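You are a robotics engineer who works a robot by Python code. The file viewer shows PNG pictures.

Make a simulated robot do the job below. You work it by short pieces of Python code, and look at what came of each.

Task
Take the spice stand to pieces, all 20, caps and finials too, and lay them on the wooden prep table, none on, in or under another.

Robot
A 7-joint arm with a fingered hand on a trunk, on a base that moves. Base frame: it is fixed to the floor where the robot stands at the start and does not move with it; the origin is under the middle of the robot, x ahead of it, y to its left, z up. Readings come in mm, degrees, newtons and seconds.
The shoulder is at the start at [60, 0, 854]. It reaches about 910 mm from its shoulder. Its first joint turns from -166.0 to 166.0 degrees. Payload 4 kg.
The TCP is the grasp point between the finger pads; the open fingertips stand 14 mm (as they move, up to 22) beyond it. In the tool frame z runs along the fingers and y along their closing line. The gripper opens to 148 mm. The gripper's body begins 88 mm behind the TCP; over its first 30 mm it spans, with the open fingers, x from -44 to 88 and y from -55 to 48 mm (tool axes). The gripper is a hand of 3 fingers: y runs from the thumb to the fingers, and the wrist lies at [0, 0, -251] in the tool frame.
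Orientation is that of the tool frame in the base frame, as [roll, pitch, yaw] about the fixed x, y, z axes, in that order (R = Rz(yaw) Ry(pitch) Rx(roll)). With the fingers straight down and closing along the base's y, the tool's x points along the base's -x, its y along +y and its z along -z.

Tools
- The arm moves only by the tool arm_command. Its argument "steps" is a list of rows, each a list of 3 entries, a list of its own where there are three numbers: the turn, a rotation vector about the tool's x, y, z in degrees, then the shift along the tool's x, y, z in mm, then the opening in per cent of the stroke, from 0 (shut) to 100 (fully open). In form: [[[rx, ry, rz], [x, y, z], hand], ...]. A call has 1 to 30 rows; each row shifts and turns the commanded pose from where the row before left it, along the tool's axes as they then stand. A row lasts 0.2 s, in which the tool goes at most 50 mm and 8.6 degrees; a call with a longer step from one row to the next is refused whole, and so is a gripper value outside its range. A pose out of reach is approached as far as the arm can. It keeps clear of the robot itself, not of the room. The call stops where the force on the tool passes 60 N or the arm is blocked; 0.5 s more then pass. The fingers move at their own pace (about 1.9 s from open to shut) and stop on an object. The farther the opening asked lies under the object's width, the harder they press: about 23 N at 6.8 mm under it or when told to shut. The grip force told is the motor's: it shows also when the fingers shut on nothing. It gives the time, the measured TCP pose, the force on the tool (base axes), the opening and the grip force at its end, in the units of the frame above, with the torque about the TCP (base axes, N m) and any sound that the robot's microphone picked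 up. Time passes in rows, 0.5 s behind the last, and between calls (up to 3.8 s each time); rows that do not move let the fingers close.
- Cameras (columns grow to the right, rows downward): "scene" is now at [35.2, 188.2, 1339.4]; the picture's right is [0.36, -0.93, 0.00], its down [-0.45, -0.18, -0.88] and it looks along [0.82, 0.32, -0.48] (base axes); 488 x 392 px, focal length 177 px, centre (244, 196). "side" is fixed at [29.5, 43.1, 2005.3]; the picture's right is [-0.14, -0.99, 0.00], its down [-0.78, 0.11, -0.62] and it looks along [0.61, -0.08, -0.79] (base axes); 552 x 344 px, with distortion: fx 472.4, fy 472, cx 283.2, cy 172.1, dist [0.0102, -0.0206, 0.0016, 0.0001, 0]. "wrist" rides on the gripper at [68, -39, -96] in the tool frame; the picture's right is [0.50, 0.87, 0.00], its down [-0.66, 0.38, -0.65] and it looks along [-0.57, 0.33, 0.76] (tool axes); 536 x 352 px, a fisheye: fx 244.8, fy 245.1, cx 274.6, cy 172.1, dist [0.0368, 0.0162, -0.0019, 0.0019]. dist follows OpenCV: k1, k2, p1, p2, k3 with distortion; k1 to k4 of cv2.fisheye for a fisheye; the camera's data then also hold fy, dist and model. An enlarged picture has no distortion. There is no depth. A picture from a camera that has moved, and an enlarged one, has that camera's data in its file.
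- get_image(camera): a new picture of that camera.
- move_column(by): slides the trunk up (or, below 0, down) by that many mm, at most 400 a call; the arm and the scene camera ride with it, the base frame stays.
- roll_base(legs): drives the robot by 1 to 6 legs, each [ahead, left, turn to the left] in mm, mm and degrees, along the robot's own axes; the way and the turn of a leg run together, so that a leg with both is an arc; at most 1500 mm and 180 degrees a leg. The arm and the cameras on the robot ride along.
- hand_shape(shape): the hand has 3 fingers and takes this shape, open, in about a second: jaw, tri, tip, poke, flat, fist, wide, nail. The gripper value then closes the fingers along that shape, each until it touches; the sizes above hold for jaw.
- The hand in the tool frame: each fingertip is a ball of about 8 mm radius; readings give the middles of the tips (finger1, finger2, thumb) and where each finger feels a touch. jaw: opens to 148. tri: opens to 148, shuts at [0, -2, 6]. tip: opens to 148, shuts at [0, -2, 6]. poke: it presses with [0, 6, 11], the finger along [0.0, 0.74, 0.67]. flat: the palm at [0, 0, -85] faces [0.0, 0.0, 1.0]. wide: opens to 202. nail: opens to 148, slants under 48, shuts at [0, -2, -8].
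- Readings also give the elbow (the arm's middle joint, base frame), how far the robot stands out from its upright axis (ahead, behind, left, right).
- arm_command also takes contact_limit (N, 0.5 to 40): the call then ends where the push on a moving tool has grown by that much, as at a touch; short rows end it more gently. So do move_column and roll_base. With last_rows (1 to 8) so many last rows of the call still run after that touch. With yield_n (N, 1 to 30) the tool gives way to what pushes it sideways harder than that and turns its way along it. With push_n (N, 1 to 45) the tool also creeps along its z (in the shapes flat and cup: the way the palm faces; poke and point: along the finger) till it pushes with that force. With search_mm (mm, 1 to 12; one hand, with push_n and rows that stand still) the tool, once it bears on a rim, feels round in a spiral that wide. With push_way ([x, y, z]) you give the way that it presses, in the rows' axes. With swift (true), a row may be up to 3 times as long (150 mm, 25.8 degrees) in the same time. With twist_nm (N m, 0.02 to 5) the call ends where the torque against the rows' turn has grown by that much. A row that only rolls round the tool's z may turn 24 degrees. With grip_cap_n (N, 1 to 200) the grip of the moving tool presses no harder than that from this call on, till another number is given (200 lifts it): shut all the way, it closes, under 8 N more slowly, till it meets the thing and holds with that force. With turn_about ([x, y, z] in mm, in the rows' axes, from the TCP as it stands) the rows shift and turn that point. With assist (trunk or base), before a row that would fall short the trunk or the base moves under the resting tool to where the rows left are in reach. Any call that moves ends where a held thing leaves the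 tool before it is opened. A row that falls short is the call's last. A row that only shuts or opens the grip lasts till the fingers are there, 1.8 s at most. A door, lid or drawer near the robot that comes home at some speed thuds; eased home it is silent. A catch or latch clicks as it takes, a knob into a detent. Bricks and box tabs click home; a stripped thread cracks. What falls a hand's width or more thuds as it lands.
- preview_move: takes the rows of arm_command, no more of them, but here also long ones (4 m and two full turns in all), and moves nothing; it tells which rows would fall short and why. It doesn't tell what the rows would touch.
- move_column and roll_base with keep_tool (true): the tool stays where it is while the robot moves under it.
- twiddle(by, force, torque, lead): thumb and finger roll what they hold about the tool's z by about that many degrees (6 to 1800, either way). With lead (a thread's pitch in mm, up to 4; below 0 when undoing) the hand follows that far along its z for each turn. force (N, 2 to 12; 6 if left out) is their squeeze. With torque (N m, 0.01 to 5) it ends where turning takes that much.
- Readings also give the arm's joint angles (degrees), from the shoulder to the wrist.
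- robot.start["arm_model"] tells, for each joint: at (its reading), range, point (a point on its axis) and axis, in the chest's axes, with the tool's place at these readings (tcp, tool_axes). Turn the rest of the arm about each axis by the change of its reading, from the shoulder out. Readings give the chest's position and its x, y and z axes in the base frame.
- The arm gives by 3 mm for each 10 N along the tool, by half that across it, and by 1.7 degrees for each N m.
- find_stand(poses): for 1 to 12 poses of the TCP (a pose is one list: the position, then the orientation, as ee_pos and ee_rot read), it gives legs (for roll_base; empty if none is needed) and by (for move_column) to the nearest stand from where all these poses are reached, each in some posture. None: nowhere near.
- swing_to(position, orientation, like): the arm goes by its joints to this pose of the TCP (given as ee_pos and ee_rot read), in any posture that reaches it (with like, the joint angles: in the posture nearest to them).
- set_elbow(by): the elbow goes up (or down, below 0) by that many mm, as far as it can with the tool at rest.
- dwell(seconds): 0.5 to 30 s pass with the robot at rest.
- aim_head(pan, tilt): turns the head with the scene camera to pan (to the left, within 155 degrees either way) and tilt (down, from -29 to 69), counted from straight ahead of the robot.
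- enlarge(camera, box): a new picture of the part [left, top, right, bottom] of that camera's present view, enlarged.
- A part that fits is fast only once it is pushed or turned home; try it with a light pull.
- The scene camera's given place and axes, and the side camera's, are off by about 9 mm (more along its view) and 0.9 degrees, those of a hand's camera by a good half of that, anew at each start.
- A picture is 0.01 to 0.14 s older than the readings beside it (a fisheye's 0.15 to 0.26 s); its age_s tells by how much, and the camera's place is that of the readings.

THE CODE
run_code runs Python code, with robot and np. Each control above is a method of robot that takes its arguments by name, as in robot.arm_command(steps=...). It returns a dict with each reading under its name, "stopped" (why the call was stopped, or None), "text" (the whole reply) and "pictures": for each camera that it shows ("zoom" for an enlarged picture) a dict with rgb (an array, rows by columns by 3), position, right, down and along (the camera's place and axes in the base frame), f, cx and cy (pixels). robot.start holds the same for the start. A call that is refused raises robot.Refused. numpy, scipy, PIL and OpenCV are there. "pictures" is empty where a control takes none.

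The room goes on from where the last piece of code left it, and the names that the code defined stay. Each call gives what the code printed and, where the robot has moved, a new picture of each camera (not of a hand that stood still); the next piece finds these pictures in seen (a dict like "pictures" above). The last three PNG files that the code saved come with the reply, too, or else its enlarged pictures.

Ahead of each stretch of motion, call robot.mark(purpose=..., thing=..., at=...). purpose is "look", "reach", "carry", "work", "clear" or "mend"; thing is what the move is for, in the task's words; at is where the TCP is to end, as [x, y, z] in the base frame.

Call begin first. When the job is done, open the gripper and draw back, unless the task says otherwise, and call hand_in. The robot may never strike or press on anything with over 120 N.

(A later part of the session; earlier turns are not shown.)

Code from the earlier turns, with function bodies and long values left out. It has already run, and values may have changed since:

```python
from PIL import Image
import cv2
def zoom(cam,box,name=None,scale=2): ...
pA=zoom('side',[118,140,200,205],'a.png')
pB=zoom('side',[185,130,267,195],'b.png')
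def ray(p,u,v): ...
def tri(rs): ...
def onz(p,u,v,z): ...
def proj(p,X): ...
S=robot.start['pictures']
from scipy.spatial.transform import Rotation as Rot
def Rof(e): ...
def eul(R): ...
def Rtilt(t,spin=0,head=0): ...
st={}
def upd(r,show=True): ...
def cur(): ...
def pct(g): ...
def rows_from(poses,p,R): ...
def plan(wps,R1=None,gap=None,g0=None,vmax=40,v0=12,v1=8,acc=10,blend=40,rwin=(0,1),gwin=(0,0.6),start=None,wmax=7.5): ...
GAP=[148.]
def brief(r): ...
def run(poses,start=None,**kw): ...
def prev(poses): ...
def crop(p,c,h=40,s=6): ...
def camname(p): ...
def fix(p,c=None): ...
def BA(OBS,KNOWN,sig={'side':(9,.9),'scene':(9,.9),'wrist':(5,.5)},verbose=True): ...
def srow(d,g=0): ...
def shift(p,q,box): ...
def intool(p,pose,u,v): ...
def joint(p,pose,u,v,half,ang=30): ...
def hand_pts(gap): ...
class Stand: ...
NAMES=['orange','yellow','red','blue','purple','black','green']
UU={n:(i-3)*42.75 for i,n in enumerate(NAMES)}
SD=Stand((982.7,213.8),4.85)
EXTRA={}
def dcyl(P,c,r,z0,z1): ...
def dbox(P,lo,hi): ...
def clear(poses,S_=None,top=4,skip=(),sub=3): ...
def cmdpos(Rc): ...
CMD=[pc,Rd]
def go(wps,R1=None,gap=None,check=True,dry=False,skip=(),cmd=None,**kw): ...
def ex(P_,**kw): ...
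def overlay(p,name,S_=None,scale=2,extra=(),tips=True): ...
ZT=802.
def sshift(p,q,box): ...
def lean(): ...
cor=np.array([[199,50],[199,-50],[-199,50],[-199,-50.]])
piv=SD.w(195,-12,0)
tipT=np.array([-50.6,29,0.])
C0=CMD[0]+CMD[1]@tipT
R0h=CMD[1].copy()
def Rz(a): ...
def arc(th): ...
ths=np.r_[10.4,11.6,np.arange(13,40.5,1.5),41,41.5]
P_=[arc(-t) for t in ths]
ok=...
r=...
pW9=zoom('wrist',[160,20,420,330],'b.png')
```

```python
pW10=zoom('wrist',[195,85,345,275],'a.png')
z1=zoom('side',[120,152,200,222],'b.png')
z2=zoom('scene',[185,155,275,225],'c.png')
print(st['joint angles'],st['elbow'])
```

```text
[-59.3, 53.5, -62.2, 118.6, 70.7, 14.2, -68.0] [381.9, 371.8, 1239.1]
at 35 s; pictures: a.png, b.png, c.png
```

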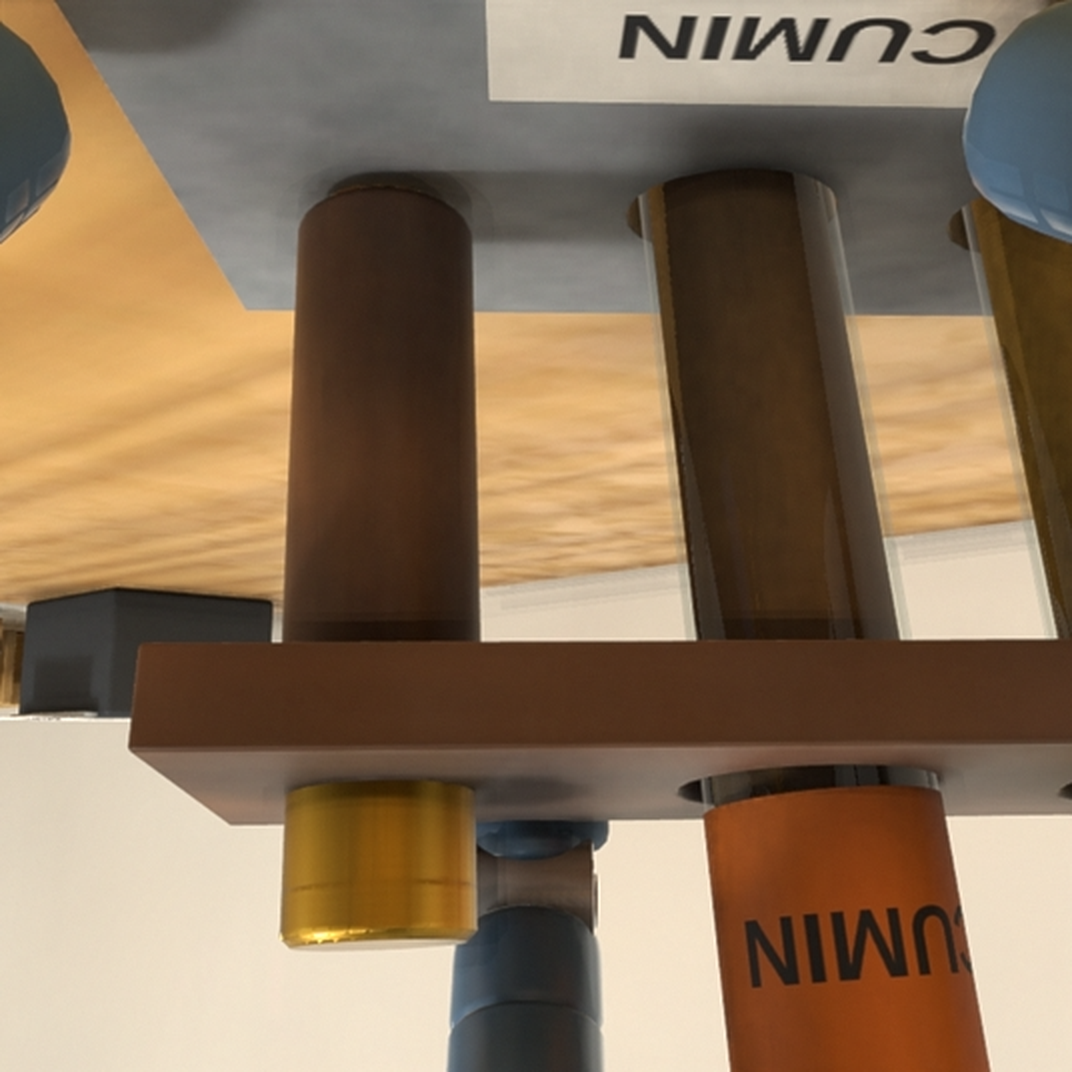

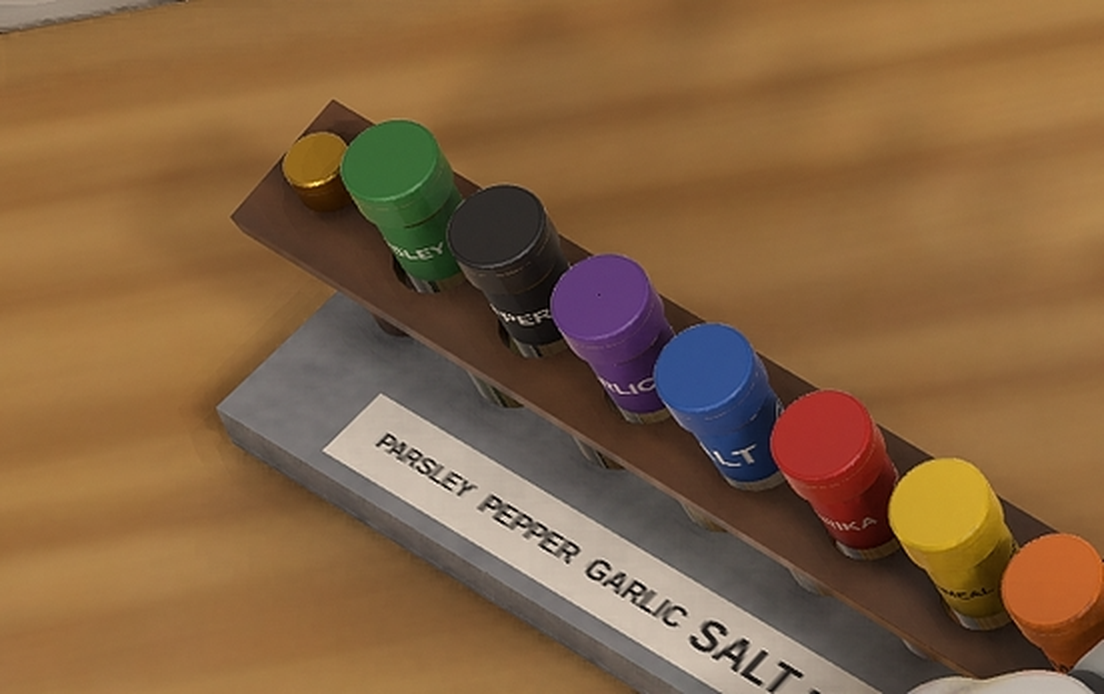

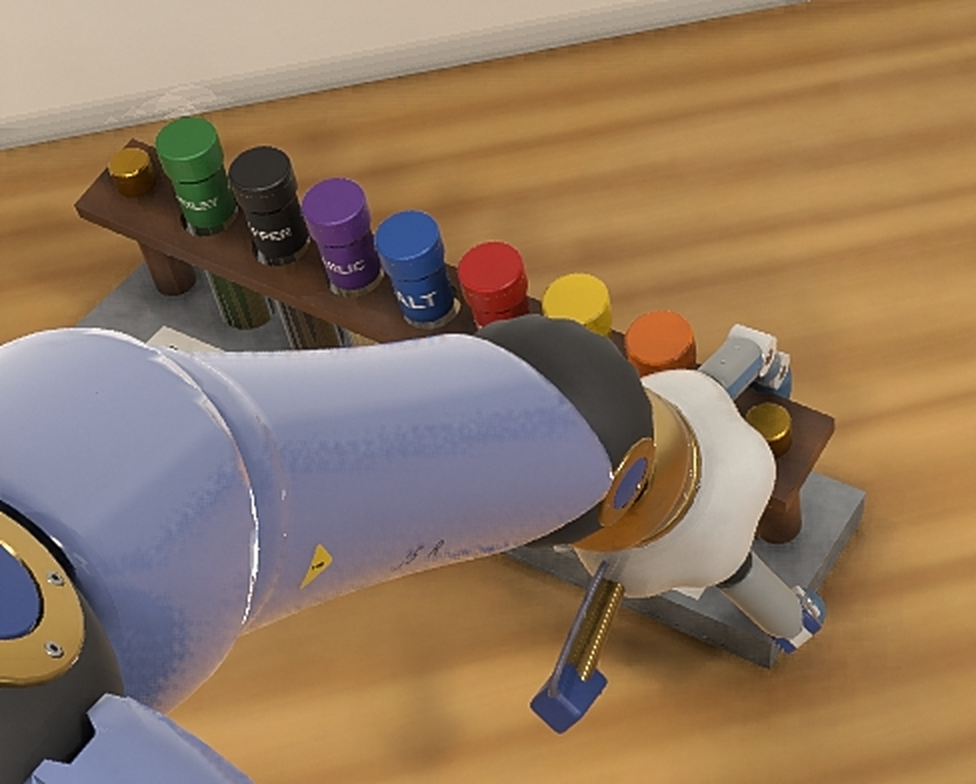

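```python
q=fix(pW9)
A=onz(q,177/2,216/2,822.5); B=onz(q,1072/2,233/2,822.5); C=onz(q,306/2,431/2,822.5)
qs=fix(z1); D=onz(qs,217/2,411/2,821.5); print(A,B,C,D, np.linalg.norm(D-A),np.linalg.norm(C-A))
az=np.degrees(np.arctan2(*(D-A)[1::-1]))-90; print(az,np.degrees(np.arctan2(*(B-A)[1::-1]))-90)
SD.set((0,0),az); SD.set(A-SD.w(-199,-62,0),az); print(SD.c)
p,R=cur(); print([SD.l(p+R@np.array(t)) for t in st['fingertips']],SD.l(p),SD.l(CMD[0]))
robot.mark(purpose='clear',thing='spice stand rail',at=list(CMD[0]+16*SD.ev))
r=go([CMD[0]+16*SD.ev],None,96,vmax=3,v0=3,v1=3,check=False)
p,R=cur(); print([SD.l(p+R@np.array(t)) for t in st['fingertips']])
pW11=zoom('wrist',[160,20,420,330]); overlay(pW11,'a.png')
z1b=zoom('side',[120,152,260,262]); overlay(z1b,'b.png')
```

```text
[673.5 113.9 822.5] [767.2 223.8 822.5] [749.9  46.9 822.5] [930.5 416.1 821.5] 396.6908886969669 101.63605575460656
-40.385753334678405 -40.4479040126201
[849.7 225.3   0. ]
[array([-107.4,  -50.7,  835.8]), array([-154.2,   16.8,  886.4]), array([-204.7,  -47.8,  835. ])] [-155.5  -31.   857.1] [-155.5  -34.8  858. ]
t 36.7 pos [734.0, 122.9, 858.3] rot [158.6, 32.4, 105.4] F [-0.1, 0.1, 0.2] M [-0.01, 0.01, 0.01] gap 91.9 grip 0.0 stop None
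    joints allow a turn about the tool's z of: [240.0, -230.0]
    cmd [734.6 119.  858. ] meas-cmd [-0.6  3.9  0.3] [-0.2 -0.1 -0.2] J [-57.3, 54.1, -61.5, 116.7, 70.3, 14.3, -68.4]
[array([-105.1,  -41.8,  836.7]), array([-149.6,   20.2,  884.2]), array([-202.3,  -38.1,  836.3])]
at 37 s; pictures: scene, wrist, side, a.png, b.png
```

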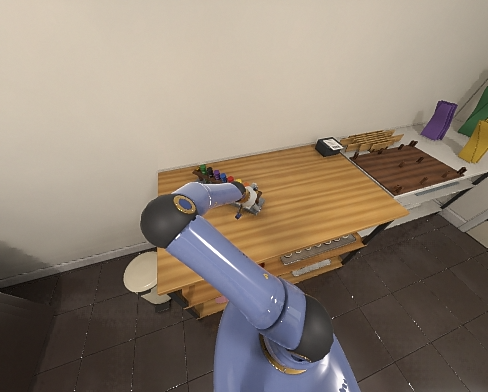

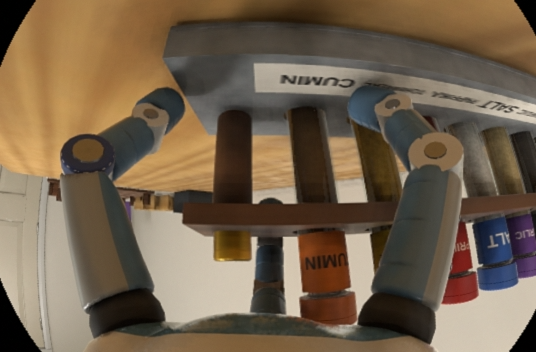

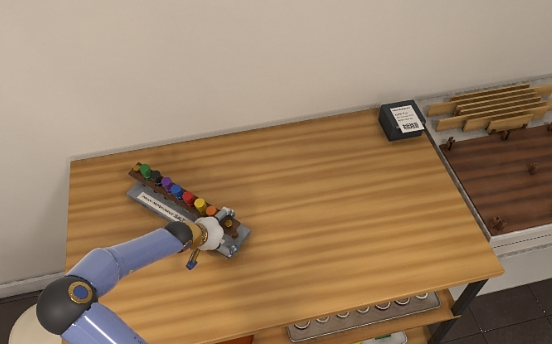

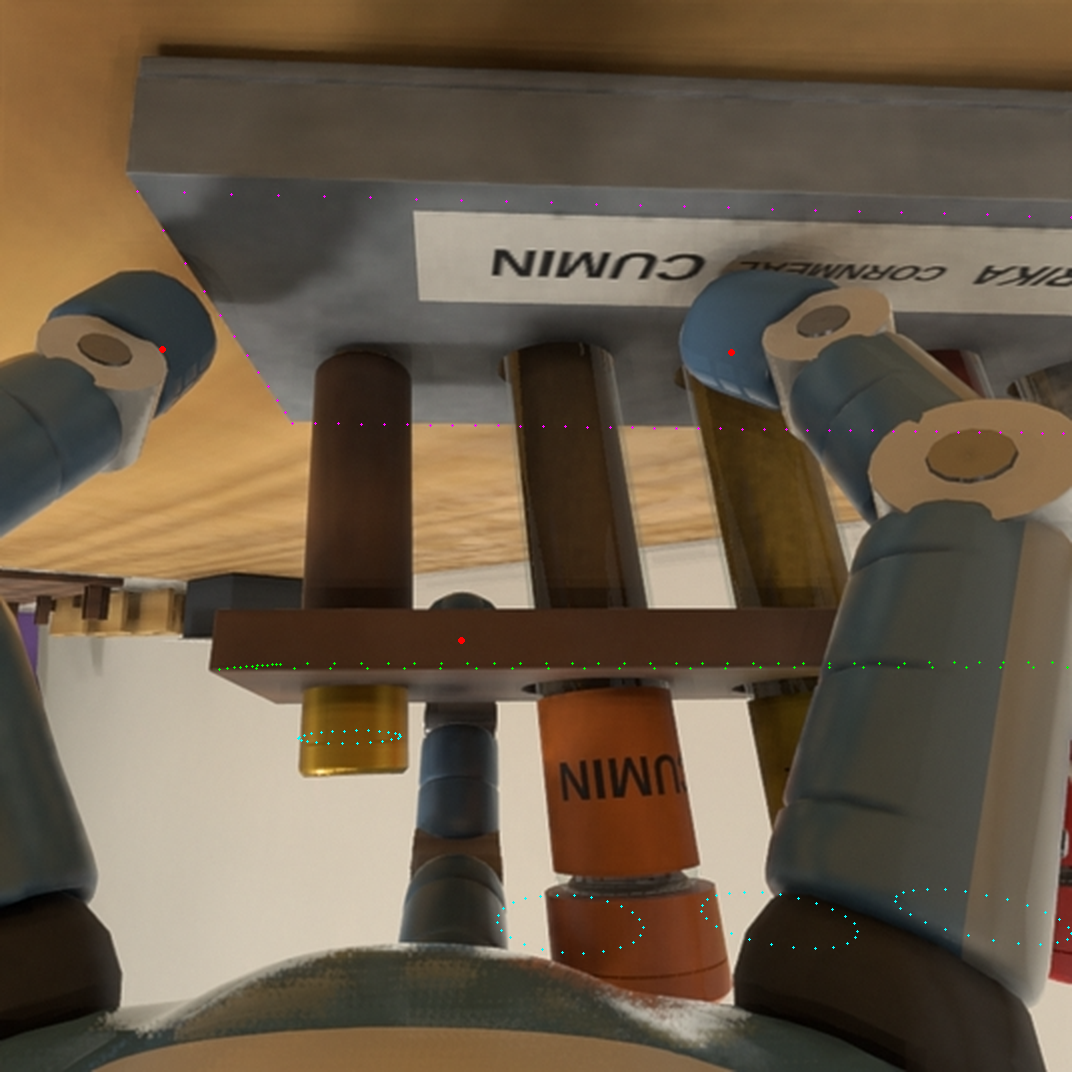

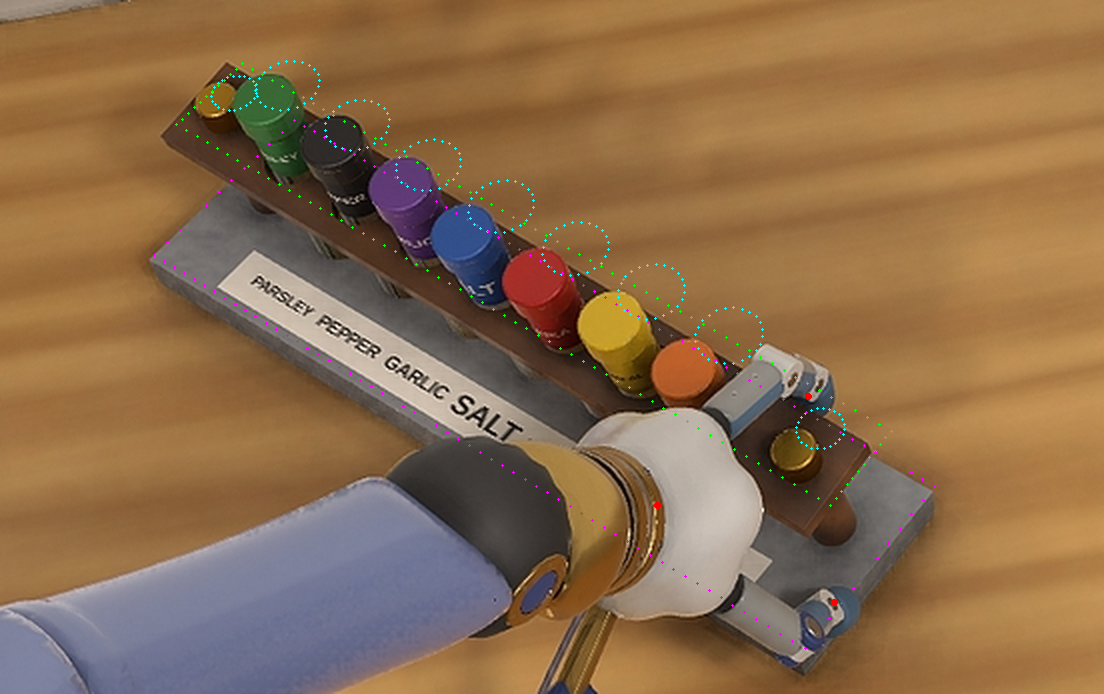

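```python
_p0=np.array(robot.start['ee_pos']);_R0=Rof(robot.start['ee_rot']);_w=S['wrist']
CM=_R0.T@np.array([_w['right'],_w['down'],_w['along']]).T; CP=_R0.T@(_w['position']-_p0); print(CP,np.round(CM,3).tolist())
def picpose(p):
    R=np.array([p['right'],p['down'],p['along']]).T@CM.T; return p['position']-R@CP,R
P_,R_=picpose(pW11); print(P_,eul(R_),CMD[0],eul(CMD[1]),[SD.l(P_+R_@np.array(t)) for t in st['fingertips']])
for nm,w,s_ in (('railFR',(209,668),(809,533)),('railBR',(278,703),(870,446)),('finR',(354,773),(794,450)),('baseFR',(127,171),(803,660)),('baseBR',(291,423),(934,491))):
    X,e=tri([ray(fix(pW11),w[0]/2,w[1]/2),ray(fix(z1b),s_[0]/2,s_[1]/2)]); print(nm,SD.l(X),e)
for nm,uv,z in (('finL',(215,101),905),('railFL',(162,135),887),('railBL',(227,63),893),('green',(267,97),940),('blue',(463,229),940),('orange',(685,365),940)): print(nm,SD.l(onz(fix(z1b),uv[0]/2,uv[1]/2,z)))
```

```text
[ 68.8 -39.6 -95.4] [[0.5, -0.655, -0.566], [0.866, 0.38, 0.326], [0.001, -0.653, 0.757]]
[733.2 122.7 856.9] [158.4  32.5 105.3] [734.6 119.  858. ] [158.7  32.2 105.6] [array([-105.8,  -42.2,  835.3]), array([-150.4,   19.7,  883. ]), array([-203. ,  -38.6,  834.8])]
railFR [-192.2  -37.4  888.8] [1.5, 1.5]
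railBR [-192.2    8.2  897.6] [1.5, 1.5]
finR [-171.1  -16.7  908.5] [0.9, 0.9]
baseFR [-200.1  -61.4  819.3] [1.1, 1.1]
baseBR [-199.5   39.9  821.3] [0.7, 0.7]
finL [177.4  -8.7 905. ]
railFL [197.9 -29.6 887. ]
railBL [198.3  17.2 893. ]
green [132. -10. 940.]
blue [  6.5 -18.6 940. ]
orange [-121.3  -22.2  940. ]
at 37 s; pictures: none, as the robot has not moved
```

```python
Rh2=Rtilt(38,30,SD.az+1.5)
def t2(u,v,z,r=60): return SD.w(u,v,z)-Rh2@np.array([-0.866*r,0.5*r,6])
print(SD.l(CMD[0]+CMD[1]@np.array([-48.5,28,6])))
robot.mark(purpose='mend',thing='spice stand rail',at=list(t2(-150,-30,886)))
r=go([t2(-149.5,27,892),t2(-149,0,924),t2(-149,-35,924),t2(-150,-62,895),t2(-150,-53,884.5)],Rh2,104,vmax=18,v0=5,v1=6,acc=5,blend=15,check=False)
pW11=zoom('wrist',[160,20,420,330]); overlay(pW11,'a.png')
P_,R_=picpose(pW11); print([SD.l(P_+R_@np.array(t)) for t in st['fingertips']])
```

```text
[-153.6   29.   887.8]
t 38.9 pos [672.4, 181.7, 852.7] rot [158.9, 32.4, 104.5] F [-0.1, -1.0, 1.0] M [0.03, 0.03, -0.01] gap 101.1 grip 0.1 stop None
    joints allow a turn about the tool's z of: [240.0, -240.0]
    cmd [672.4 177.4 852.3] meas-cmd [-0.   4.3  0.4] [-0.2  0.1 -0.5] J [-74.7, 56.8, -67.4, 125.6, 68.6, 16.5, -56.5]
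[array([ -99.4, -127.9,  829.2]), array([-149.7,  -54.9,  884.2]), array([-202.2, -125.1,  830. ])]
at 39 s; pictures: scene, wrist, side, a.png
```

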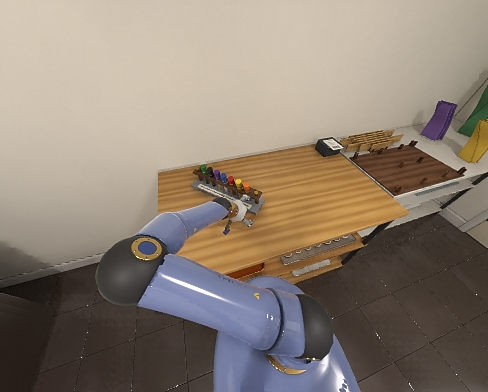

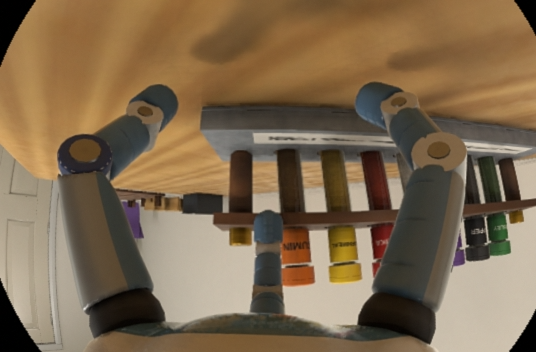

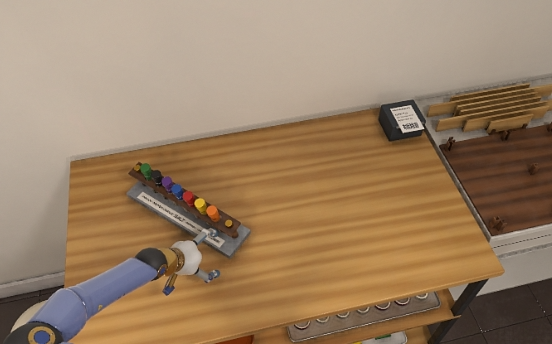

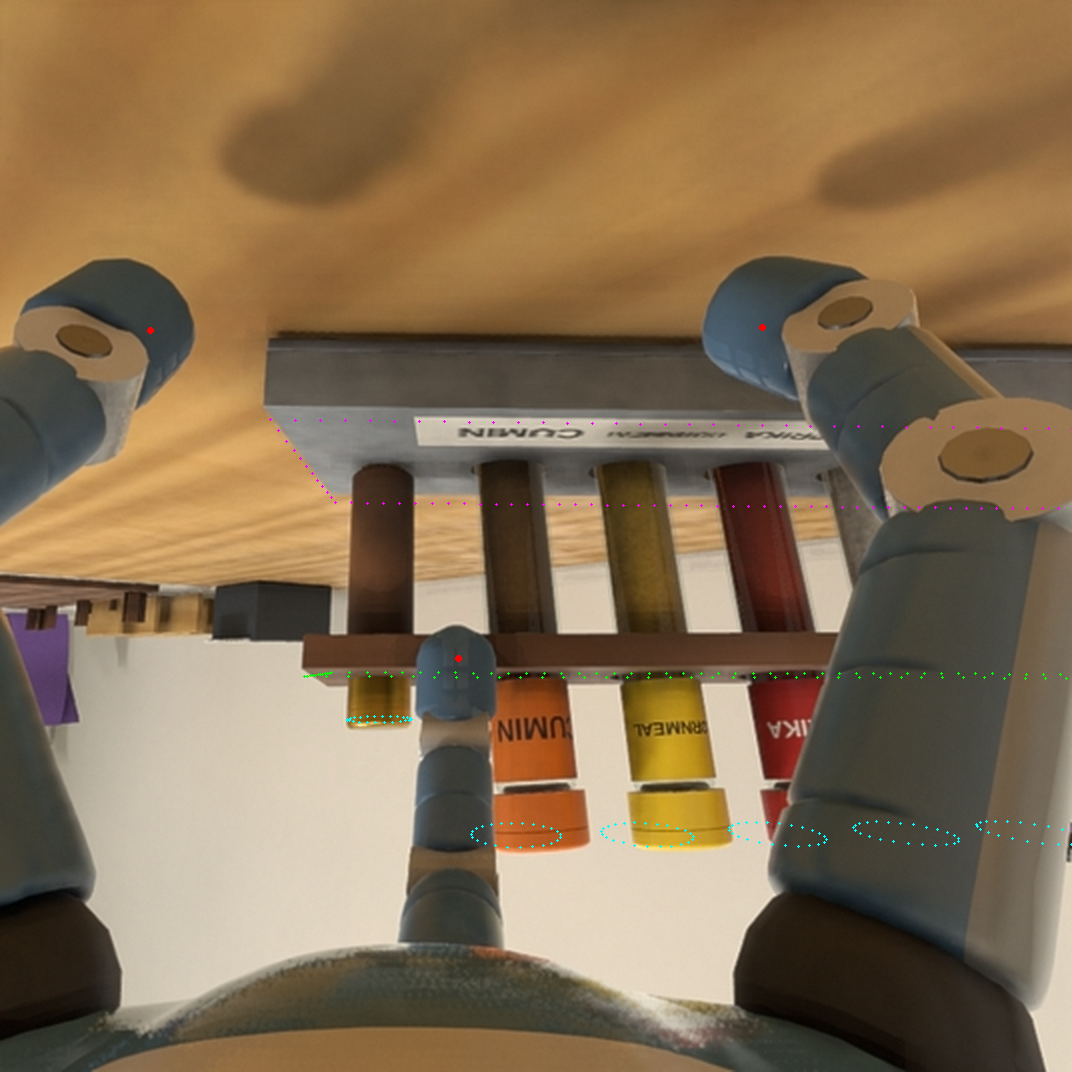

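```python
r=go([CMD[0]+25*SD.ev+np.array([0,0,1.])],None,104,vmax=4,v0=4,v1=2,check=False,cmd=dict(contact_limit=7))
pW12=zoom('wrist',[195,85,345,275]); overlay(pW12,'a.png')
P_,R_=picpose(pW12); print([SD.l(P_+R_@np.array(t)) for t in st['fingertips']])
z1b=zoom('side',[120,152,260,262]); overlay(z1b,'b.png')
```

```text
t 40.8 pos [692.1, 163.6, 851.7] rot [158.9, 32.4, 104.5] F [-1.0, 0.7, 0.4] M [-0.03, -0.02, 0.02] gap 101.1 grip 0.0 stop None
    touch: [-, [-57.7, 33.2, 10.8], -] | joints allow a turn about the tool's z of: [240.0, -240.0]
    cmd [691.5 161.2 853.3] meas-cmd [ 0.6  2.4 -1.6] [-0.2  0.1 -0.5] J [-69.3, 55.9, -65.6, 122.9, 68.5, 15.7, -59.3]
[array([ -98.4, -103.5,  830.2]), array([-148.8,  -30.5,  885.2]), array([-201.1, -100.7,  830.8])]
at 41 s; pictures: scene, wrist, side, a.png, b.png
```

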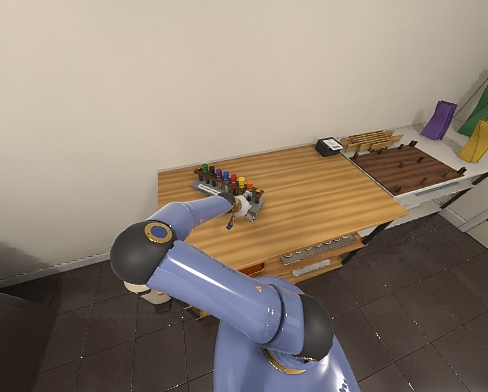

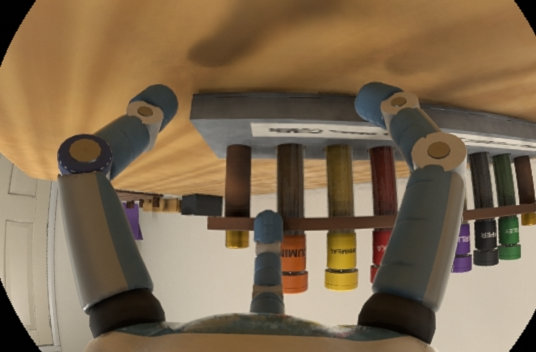

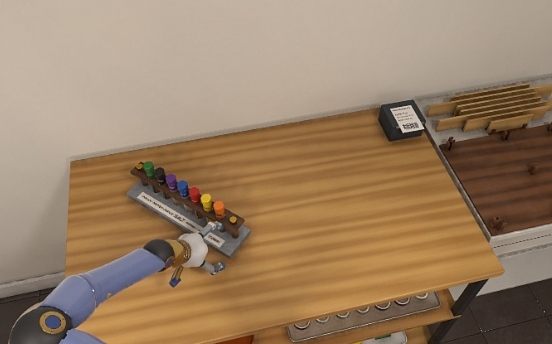

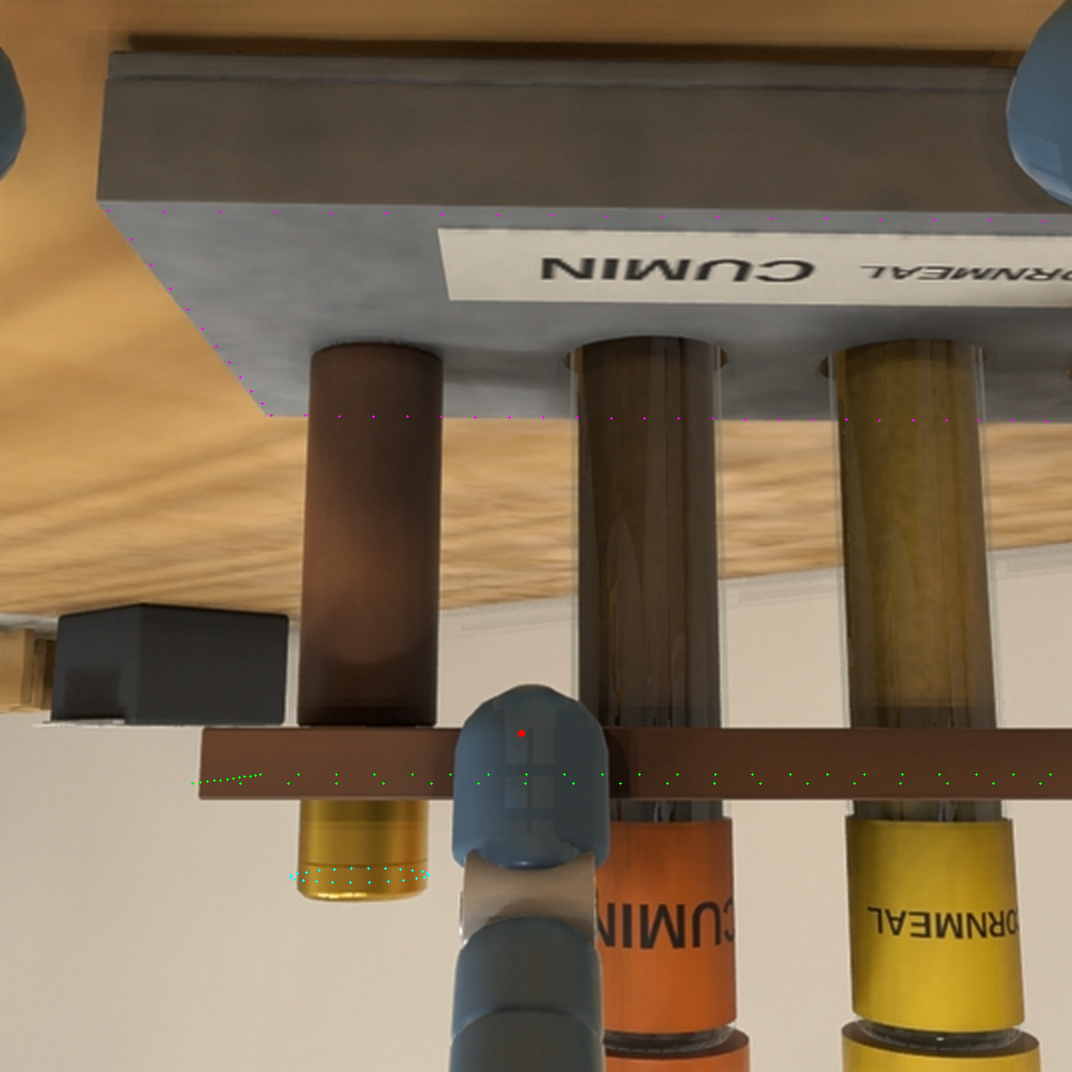

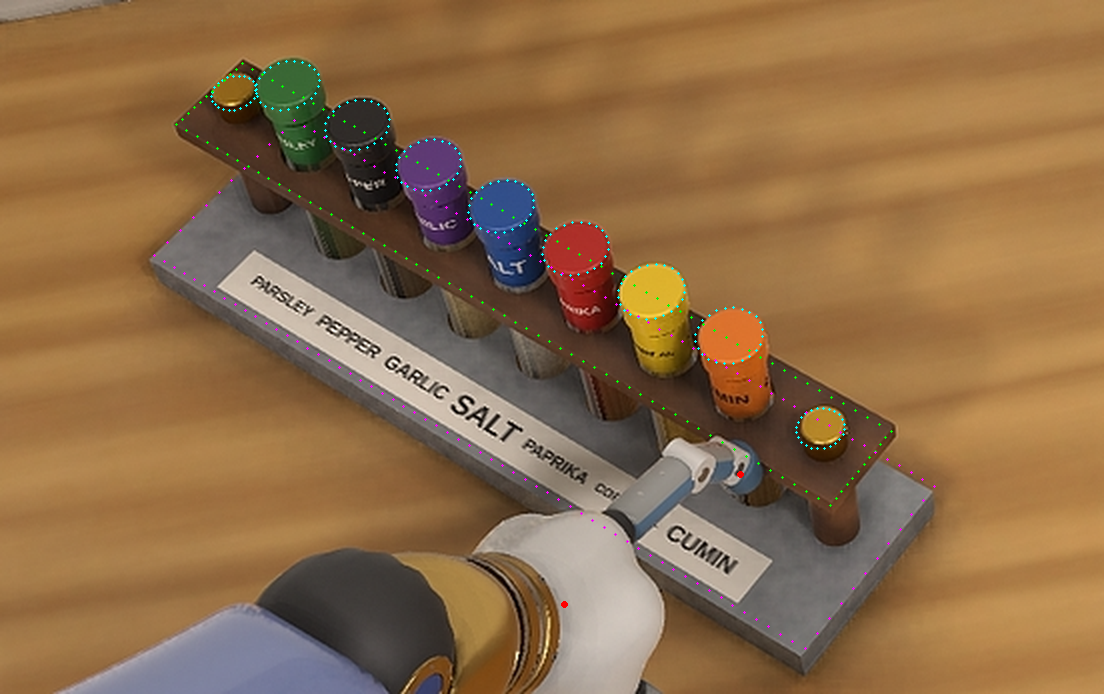

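```python
def clear(poses,S_=None,top=4,skip=(),sub=3):
    S_=S_ or SD; best={}
    seq=[poses[0]]
    for a,b in zip(poses[:-1],poses[1:]):
        for t in np.arange(1,sub+1)/sub:
            seq.append((a[0]*(1-t)+b[0]*t,a[1]@Rot.from_rotvec(Rot.from_matrix(a[1].T@b[1]).as_rotvec()*t).as_matrix(),b[2]))
    for i,(p,R,g) in enumerate(seq):
        hp=hand_pts(g); W=np.array([q for _,q,_ in hp])@R.T+p; rad=np.array([x for *_,x in hp])
        L=np.c_[(W-S_.c)@S_.eu,(W-S_.c)@S_.ev,W[:,2]]
        D={'table':W[:,2]-ZT,'base':dbox(L,(-199,-62,ZT),(199,38,822)),'rail':dbox(L,(-194.5,-23,881),(194.5,23,891))}
        for n in NAMES: D['tube_'+n]=dcyl(L,(UU[n],0),12.5,810,928); D['cap_'+n]=dcyl(L,(UU[n],0),14,927.5,941.5)
        for n in 'RL': D['post_'+n]=dcyl(L,(UU[n],0),10.5,822,881); D['fin_'+n]=dcyl(L,(UU[n],0),10,891,906)
        for n,(c,r_,h) in EXTRA.items(): D['x_'+n]=dcyl(W,c,r_,ZT,ZT+h)
        for k,d in D.items():
            if k in S_.off or k in skip: continue
            d=d-rad; j=d.argmin()
            if k not in best or d[j]<best[k][0]: best[k]=(round(float(d[j]),1),hp[j][0],round(i/sub,1))
    out=sorted(best.items(),key=lambda kv:kv[1][0])
    print('clear:',out[:top]); return out[0][1][0]
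Rv=Rtilt(0,0,SD.az)
tgt=SD.w(UU['orange'],0,975)
robot.mark(purpose='reach',thing='cumin cap',at=list(SD.w(UU['orange'],0,941)))
wp=[CMD[0]-35*SD.ev+np.array([0,0,45]),SD.w(UU['orange'],-70,1000),tgt+np.array([0,0,20]),tgt]
P_=plan(wp,Rv,46,start=CMD,rwin=(0.05,0.85),vmax=35,v0=10,v1=6,blend=40)
clear([(a,b,100) for a,b,c in P_]); clear(P_); print(len(P_),robot.preview_move(steps=rows_from(P_,*CMD))['text'])
```

```text
clear: [('rail', (7.4, 'f2', 0.0)), ('cap_orange', (22.9, 'f2', 3.0)), ('tube_orange', (23.1, 'f2', 0.0)), ('fin_R', (26.7, 'f2', 0.0))]
clear: [('cap_orange', (24.3, 'f2', 9.0)), ('rail', (28.4, 'f2', 0.0)), ('cap_yellow', (28.7, 'f1', 9.0)), ('base', (35.6, 'th', 0.0))]
10 every row is in reach
fingertips at the last pose, as now bent (base frame): [[747.0, 186.0, 968.0], [825.0, 119.0, 968.0], [727.0, 84.0, 968.0]]
at 41 s; pictures: scene, wrist, side
```

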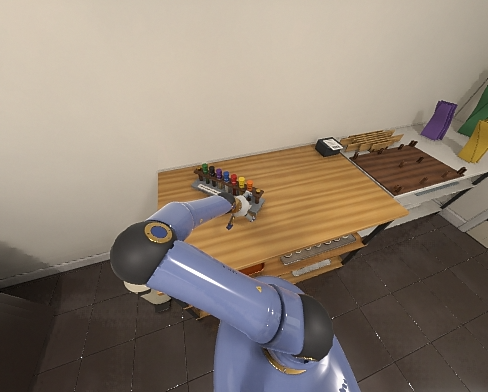

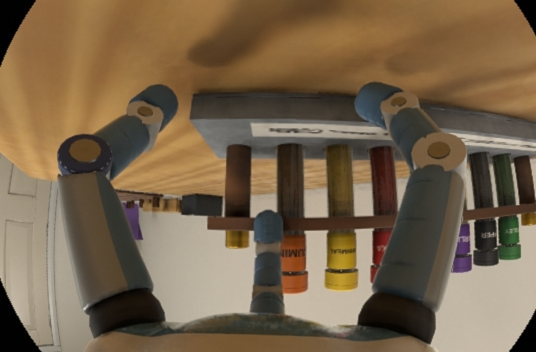

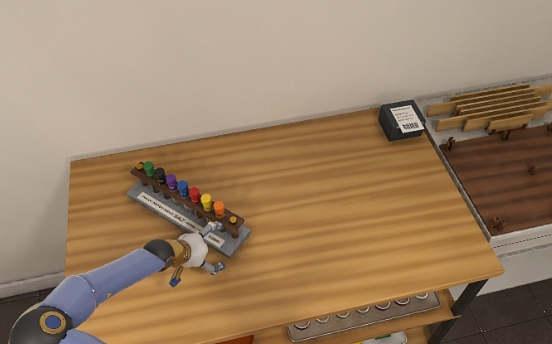

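```python
r=ex(P_)
def look(box=[190,60,350,260],name='a.png',extra=()):
    p=zoom('wrist',box); 
    P,R=picpose(p); st['ee_pos']=list(P); st['ee_rot']=list(eul(R))
    overlay(p,name,extra=extra); print('pic pose',P,'local',SD.l(P)); return p
pL=look(); Image.fromarray(pL['rgb']).resize((1072,1072),Image.LANCZOS).save('b.png')
```

```text
t 43.3 pos [766.4, 128.9, 974.3] rot [-179.9, -0.2, 138.9] F [0.1, -0.7, 0.1] M [0.0, 0.0, 0.0] gap 47.2 grip 0.0 stop None
    joints allow a turn about the tool's z of: [260.0, -110.0]
    cmd [766.6 127.6 975. ] meas-cmd [-0.2  1.3 -0.7] [ 0.1  0.2 -0.7] J [-29.2, 53.0, -62.4, 69.3, 45.7, 82.5, -76.8]
pic pose [768.2 129.4 975.9] local [-125.9    0.1  975.9]
at 43 s; pictures: scene, wrist, side, a.png, b.png
```

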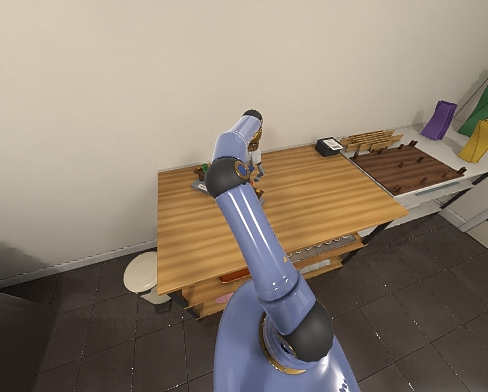

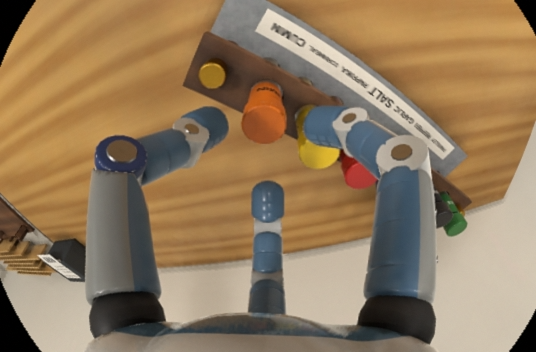

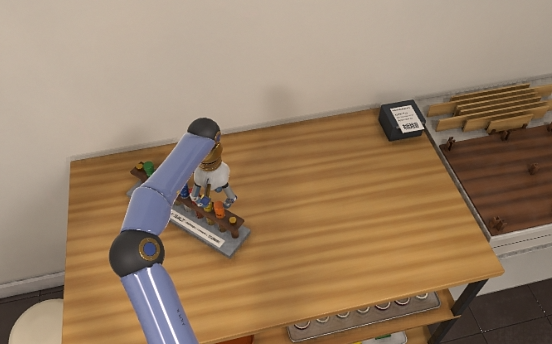

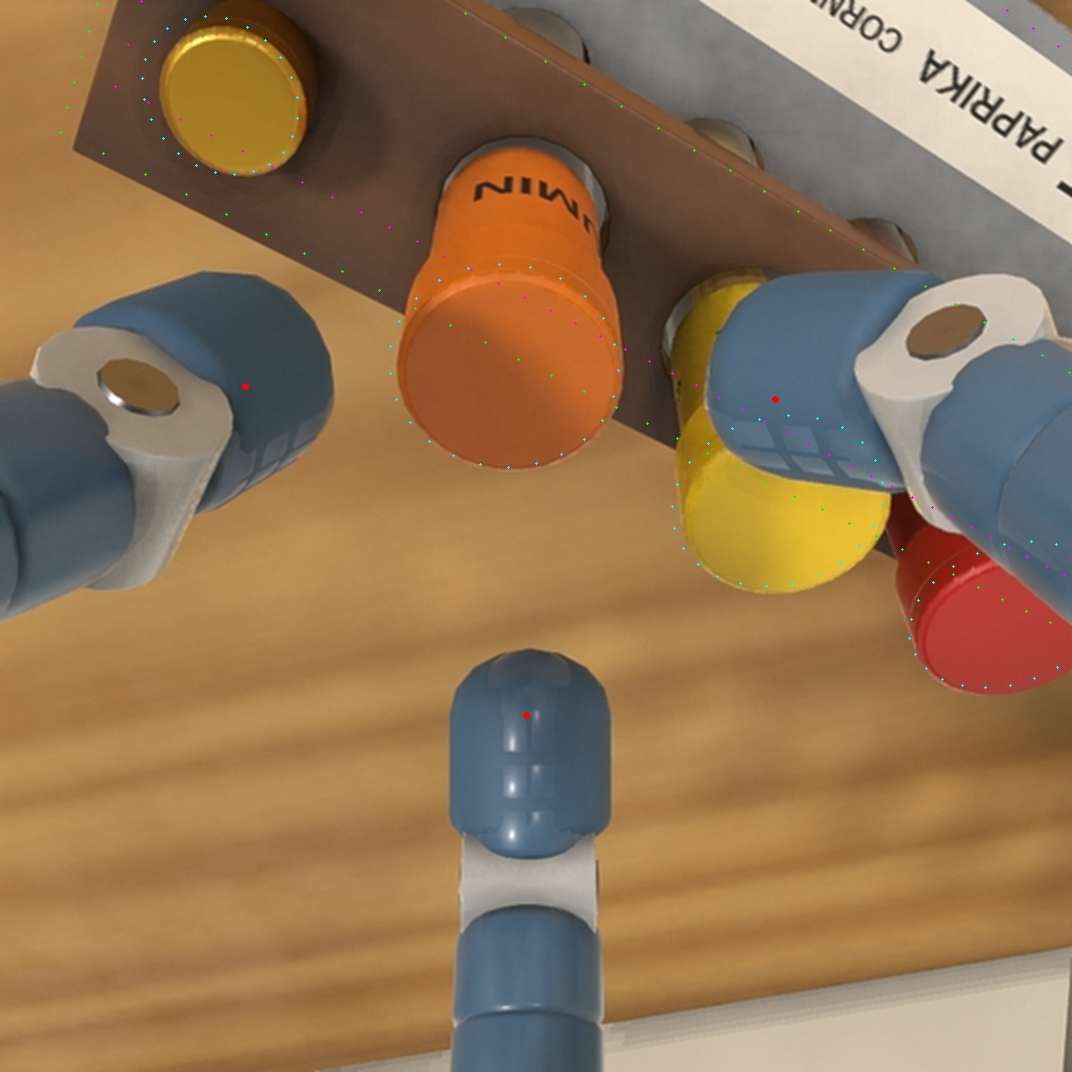

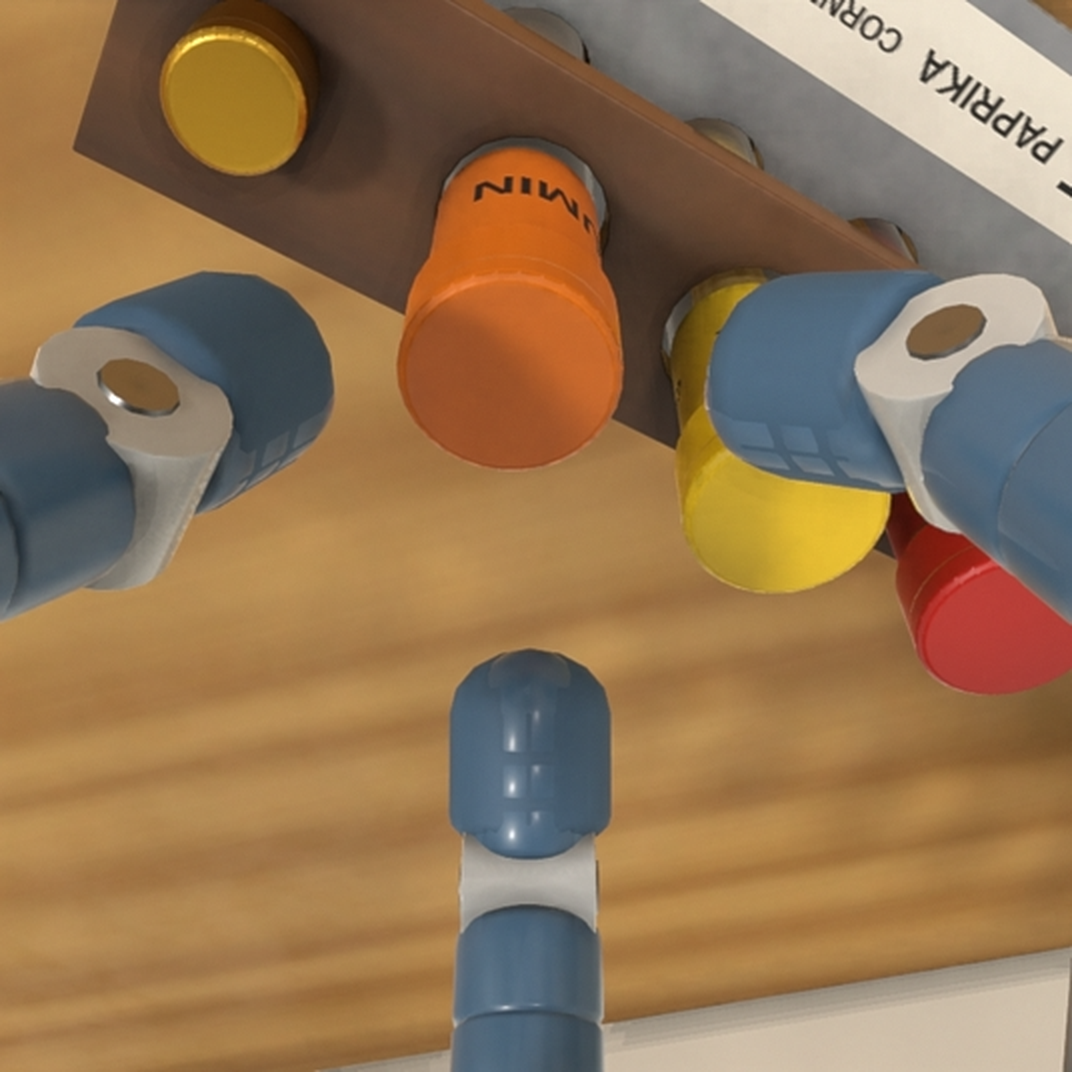

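```python
def rel(p,uv,z,scale=2):
    X=onz(fix(p),uv[0]/scale,uv[1]/scale,z); P,R=picpose(p); print('thing',X,SD.l(X),'rel',X-P); return X-P
def grip(g,n=1,**kw):
    r=robot.arm_command(steps=[[[0,0,0],[0,0,0],pct(g)]]*n,**kw); upd(r,False); brief(r); GAP[0]=g; print('    tips',r['fingertips']); return r
d=rel(pL,(510,368),941.5)
G=np.array([CMD[0][0]+d[0],CMD[0][1]+d[1],940.5])
r=go([G+[0,0,18],G],None,46,vmax=14,v0=8,v1=5,blend=10,check=False)
robot.mark(purpose='work',thing='cumin cap',at=list(G+[0,0,12]))
r=grip(0,grip_cap_n=14)
pG=zoom('wrist',[190,40,350,240],'a.png')
r=go([G+[0,0,10]],None,0,vmax=4,v0=3,v1=3,check=False)
pG2=zoom('wrist',[190,40,350,240],'b.png')
zs=zoom('side',[180,175,260,245],'c.png')
```

```text
thing [765.6 128.6 941.5] [-128.1   -1.4  941.5] rel [ -2.6  -0.8 -34.4]
t 44.3 pos [764.0, 127.6, 941.0] rot [-179.9, -0.2, 138.9] F [-0.5, 0.0, 0.1] M [0.04, -0.03, -0.03] gap 47.2 grip 0.0 stop None
    joints allow a turn about the tool's z of: [260.0, -150.0]
    cmd [764.  126.9 940.5] meas-cmd [0.  0.7 0.5] [ 0.1  0.2 -0.7] J [-29.8, 54.1, -60.5, 74.0, 46.4, 77.3, -78.5]
t 45.8 pos [763.9, 127.8, 941.0] rot [-179.9, -0.2, 138.9] F [-0.2, -0.9, 0.5] M [-0.02, 0.05, -0.02] gap 23.6 grip 10.1 stop None
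    mean force: [-0.23, 0.1, 0.07] | touch: [[10.9, 6.7, 5.1], [-14.7, 7.4, 6.0], [-0.1, -12.9, 6.6]] | joints allow a turn about the tool's z of: [260.0, -150.0]
    tips [[16.5, 10.2, 5.7], [-19.3, 10.9, 6.0], [-0.4, -17.8, 5.8]]
t 46.9 pos [764.5, 128.6, 949.3] rot [-179.9, -0.1, 138.9] F [0.4, -0.3, -0.6] M [0.0, 0.02, 0.01] gap 23.6 grip 13.8 stop None
    touch: [[11.4, 6.8, 4.4], [-13.7, 8.9, 4.8], [0.0, -12.6, 6.8]] | joints allow a turn about the tool's z of: [260.0, -110.0]
    cmd [764.  126.9 950.5] meas-cmd [ 0.5  1.7 -1.2] [-0.   0.1 -0.7] J [-29.8, 53.4, -60.8, 73.1, 45.8, 78.5, -77.9]
at 47 s; pictures: scene, wrist, side, a.png, b.png, c.png
```

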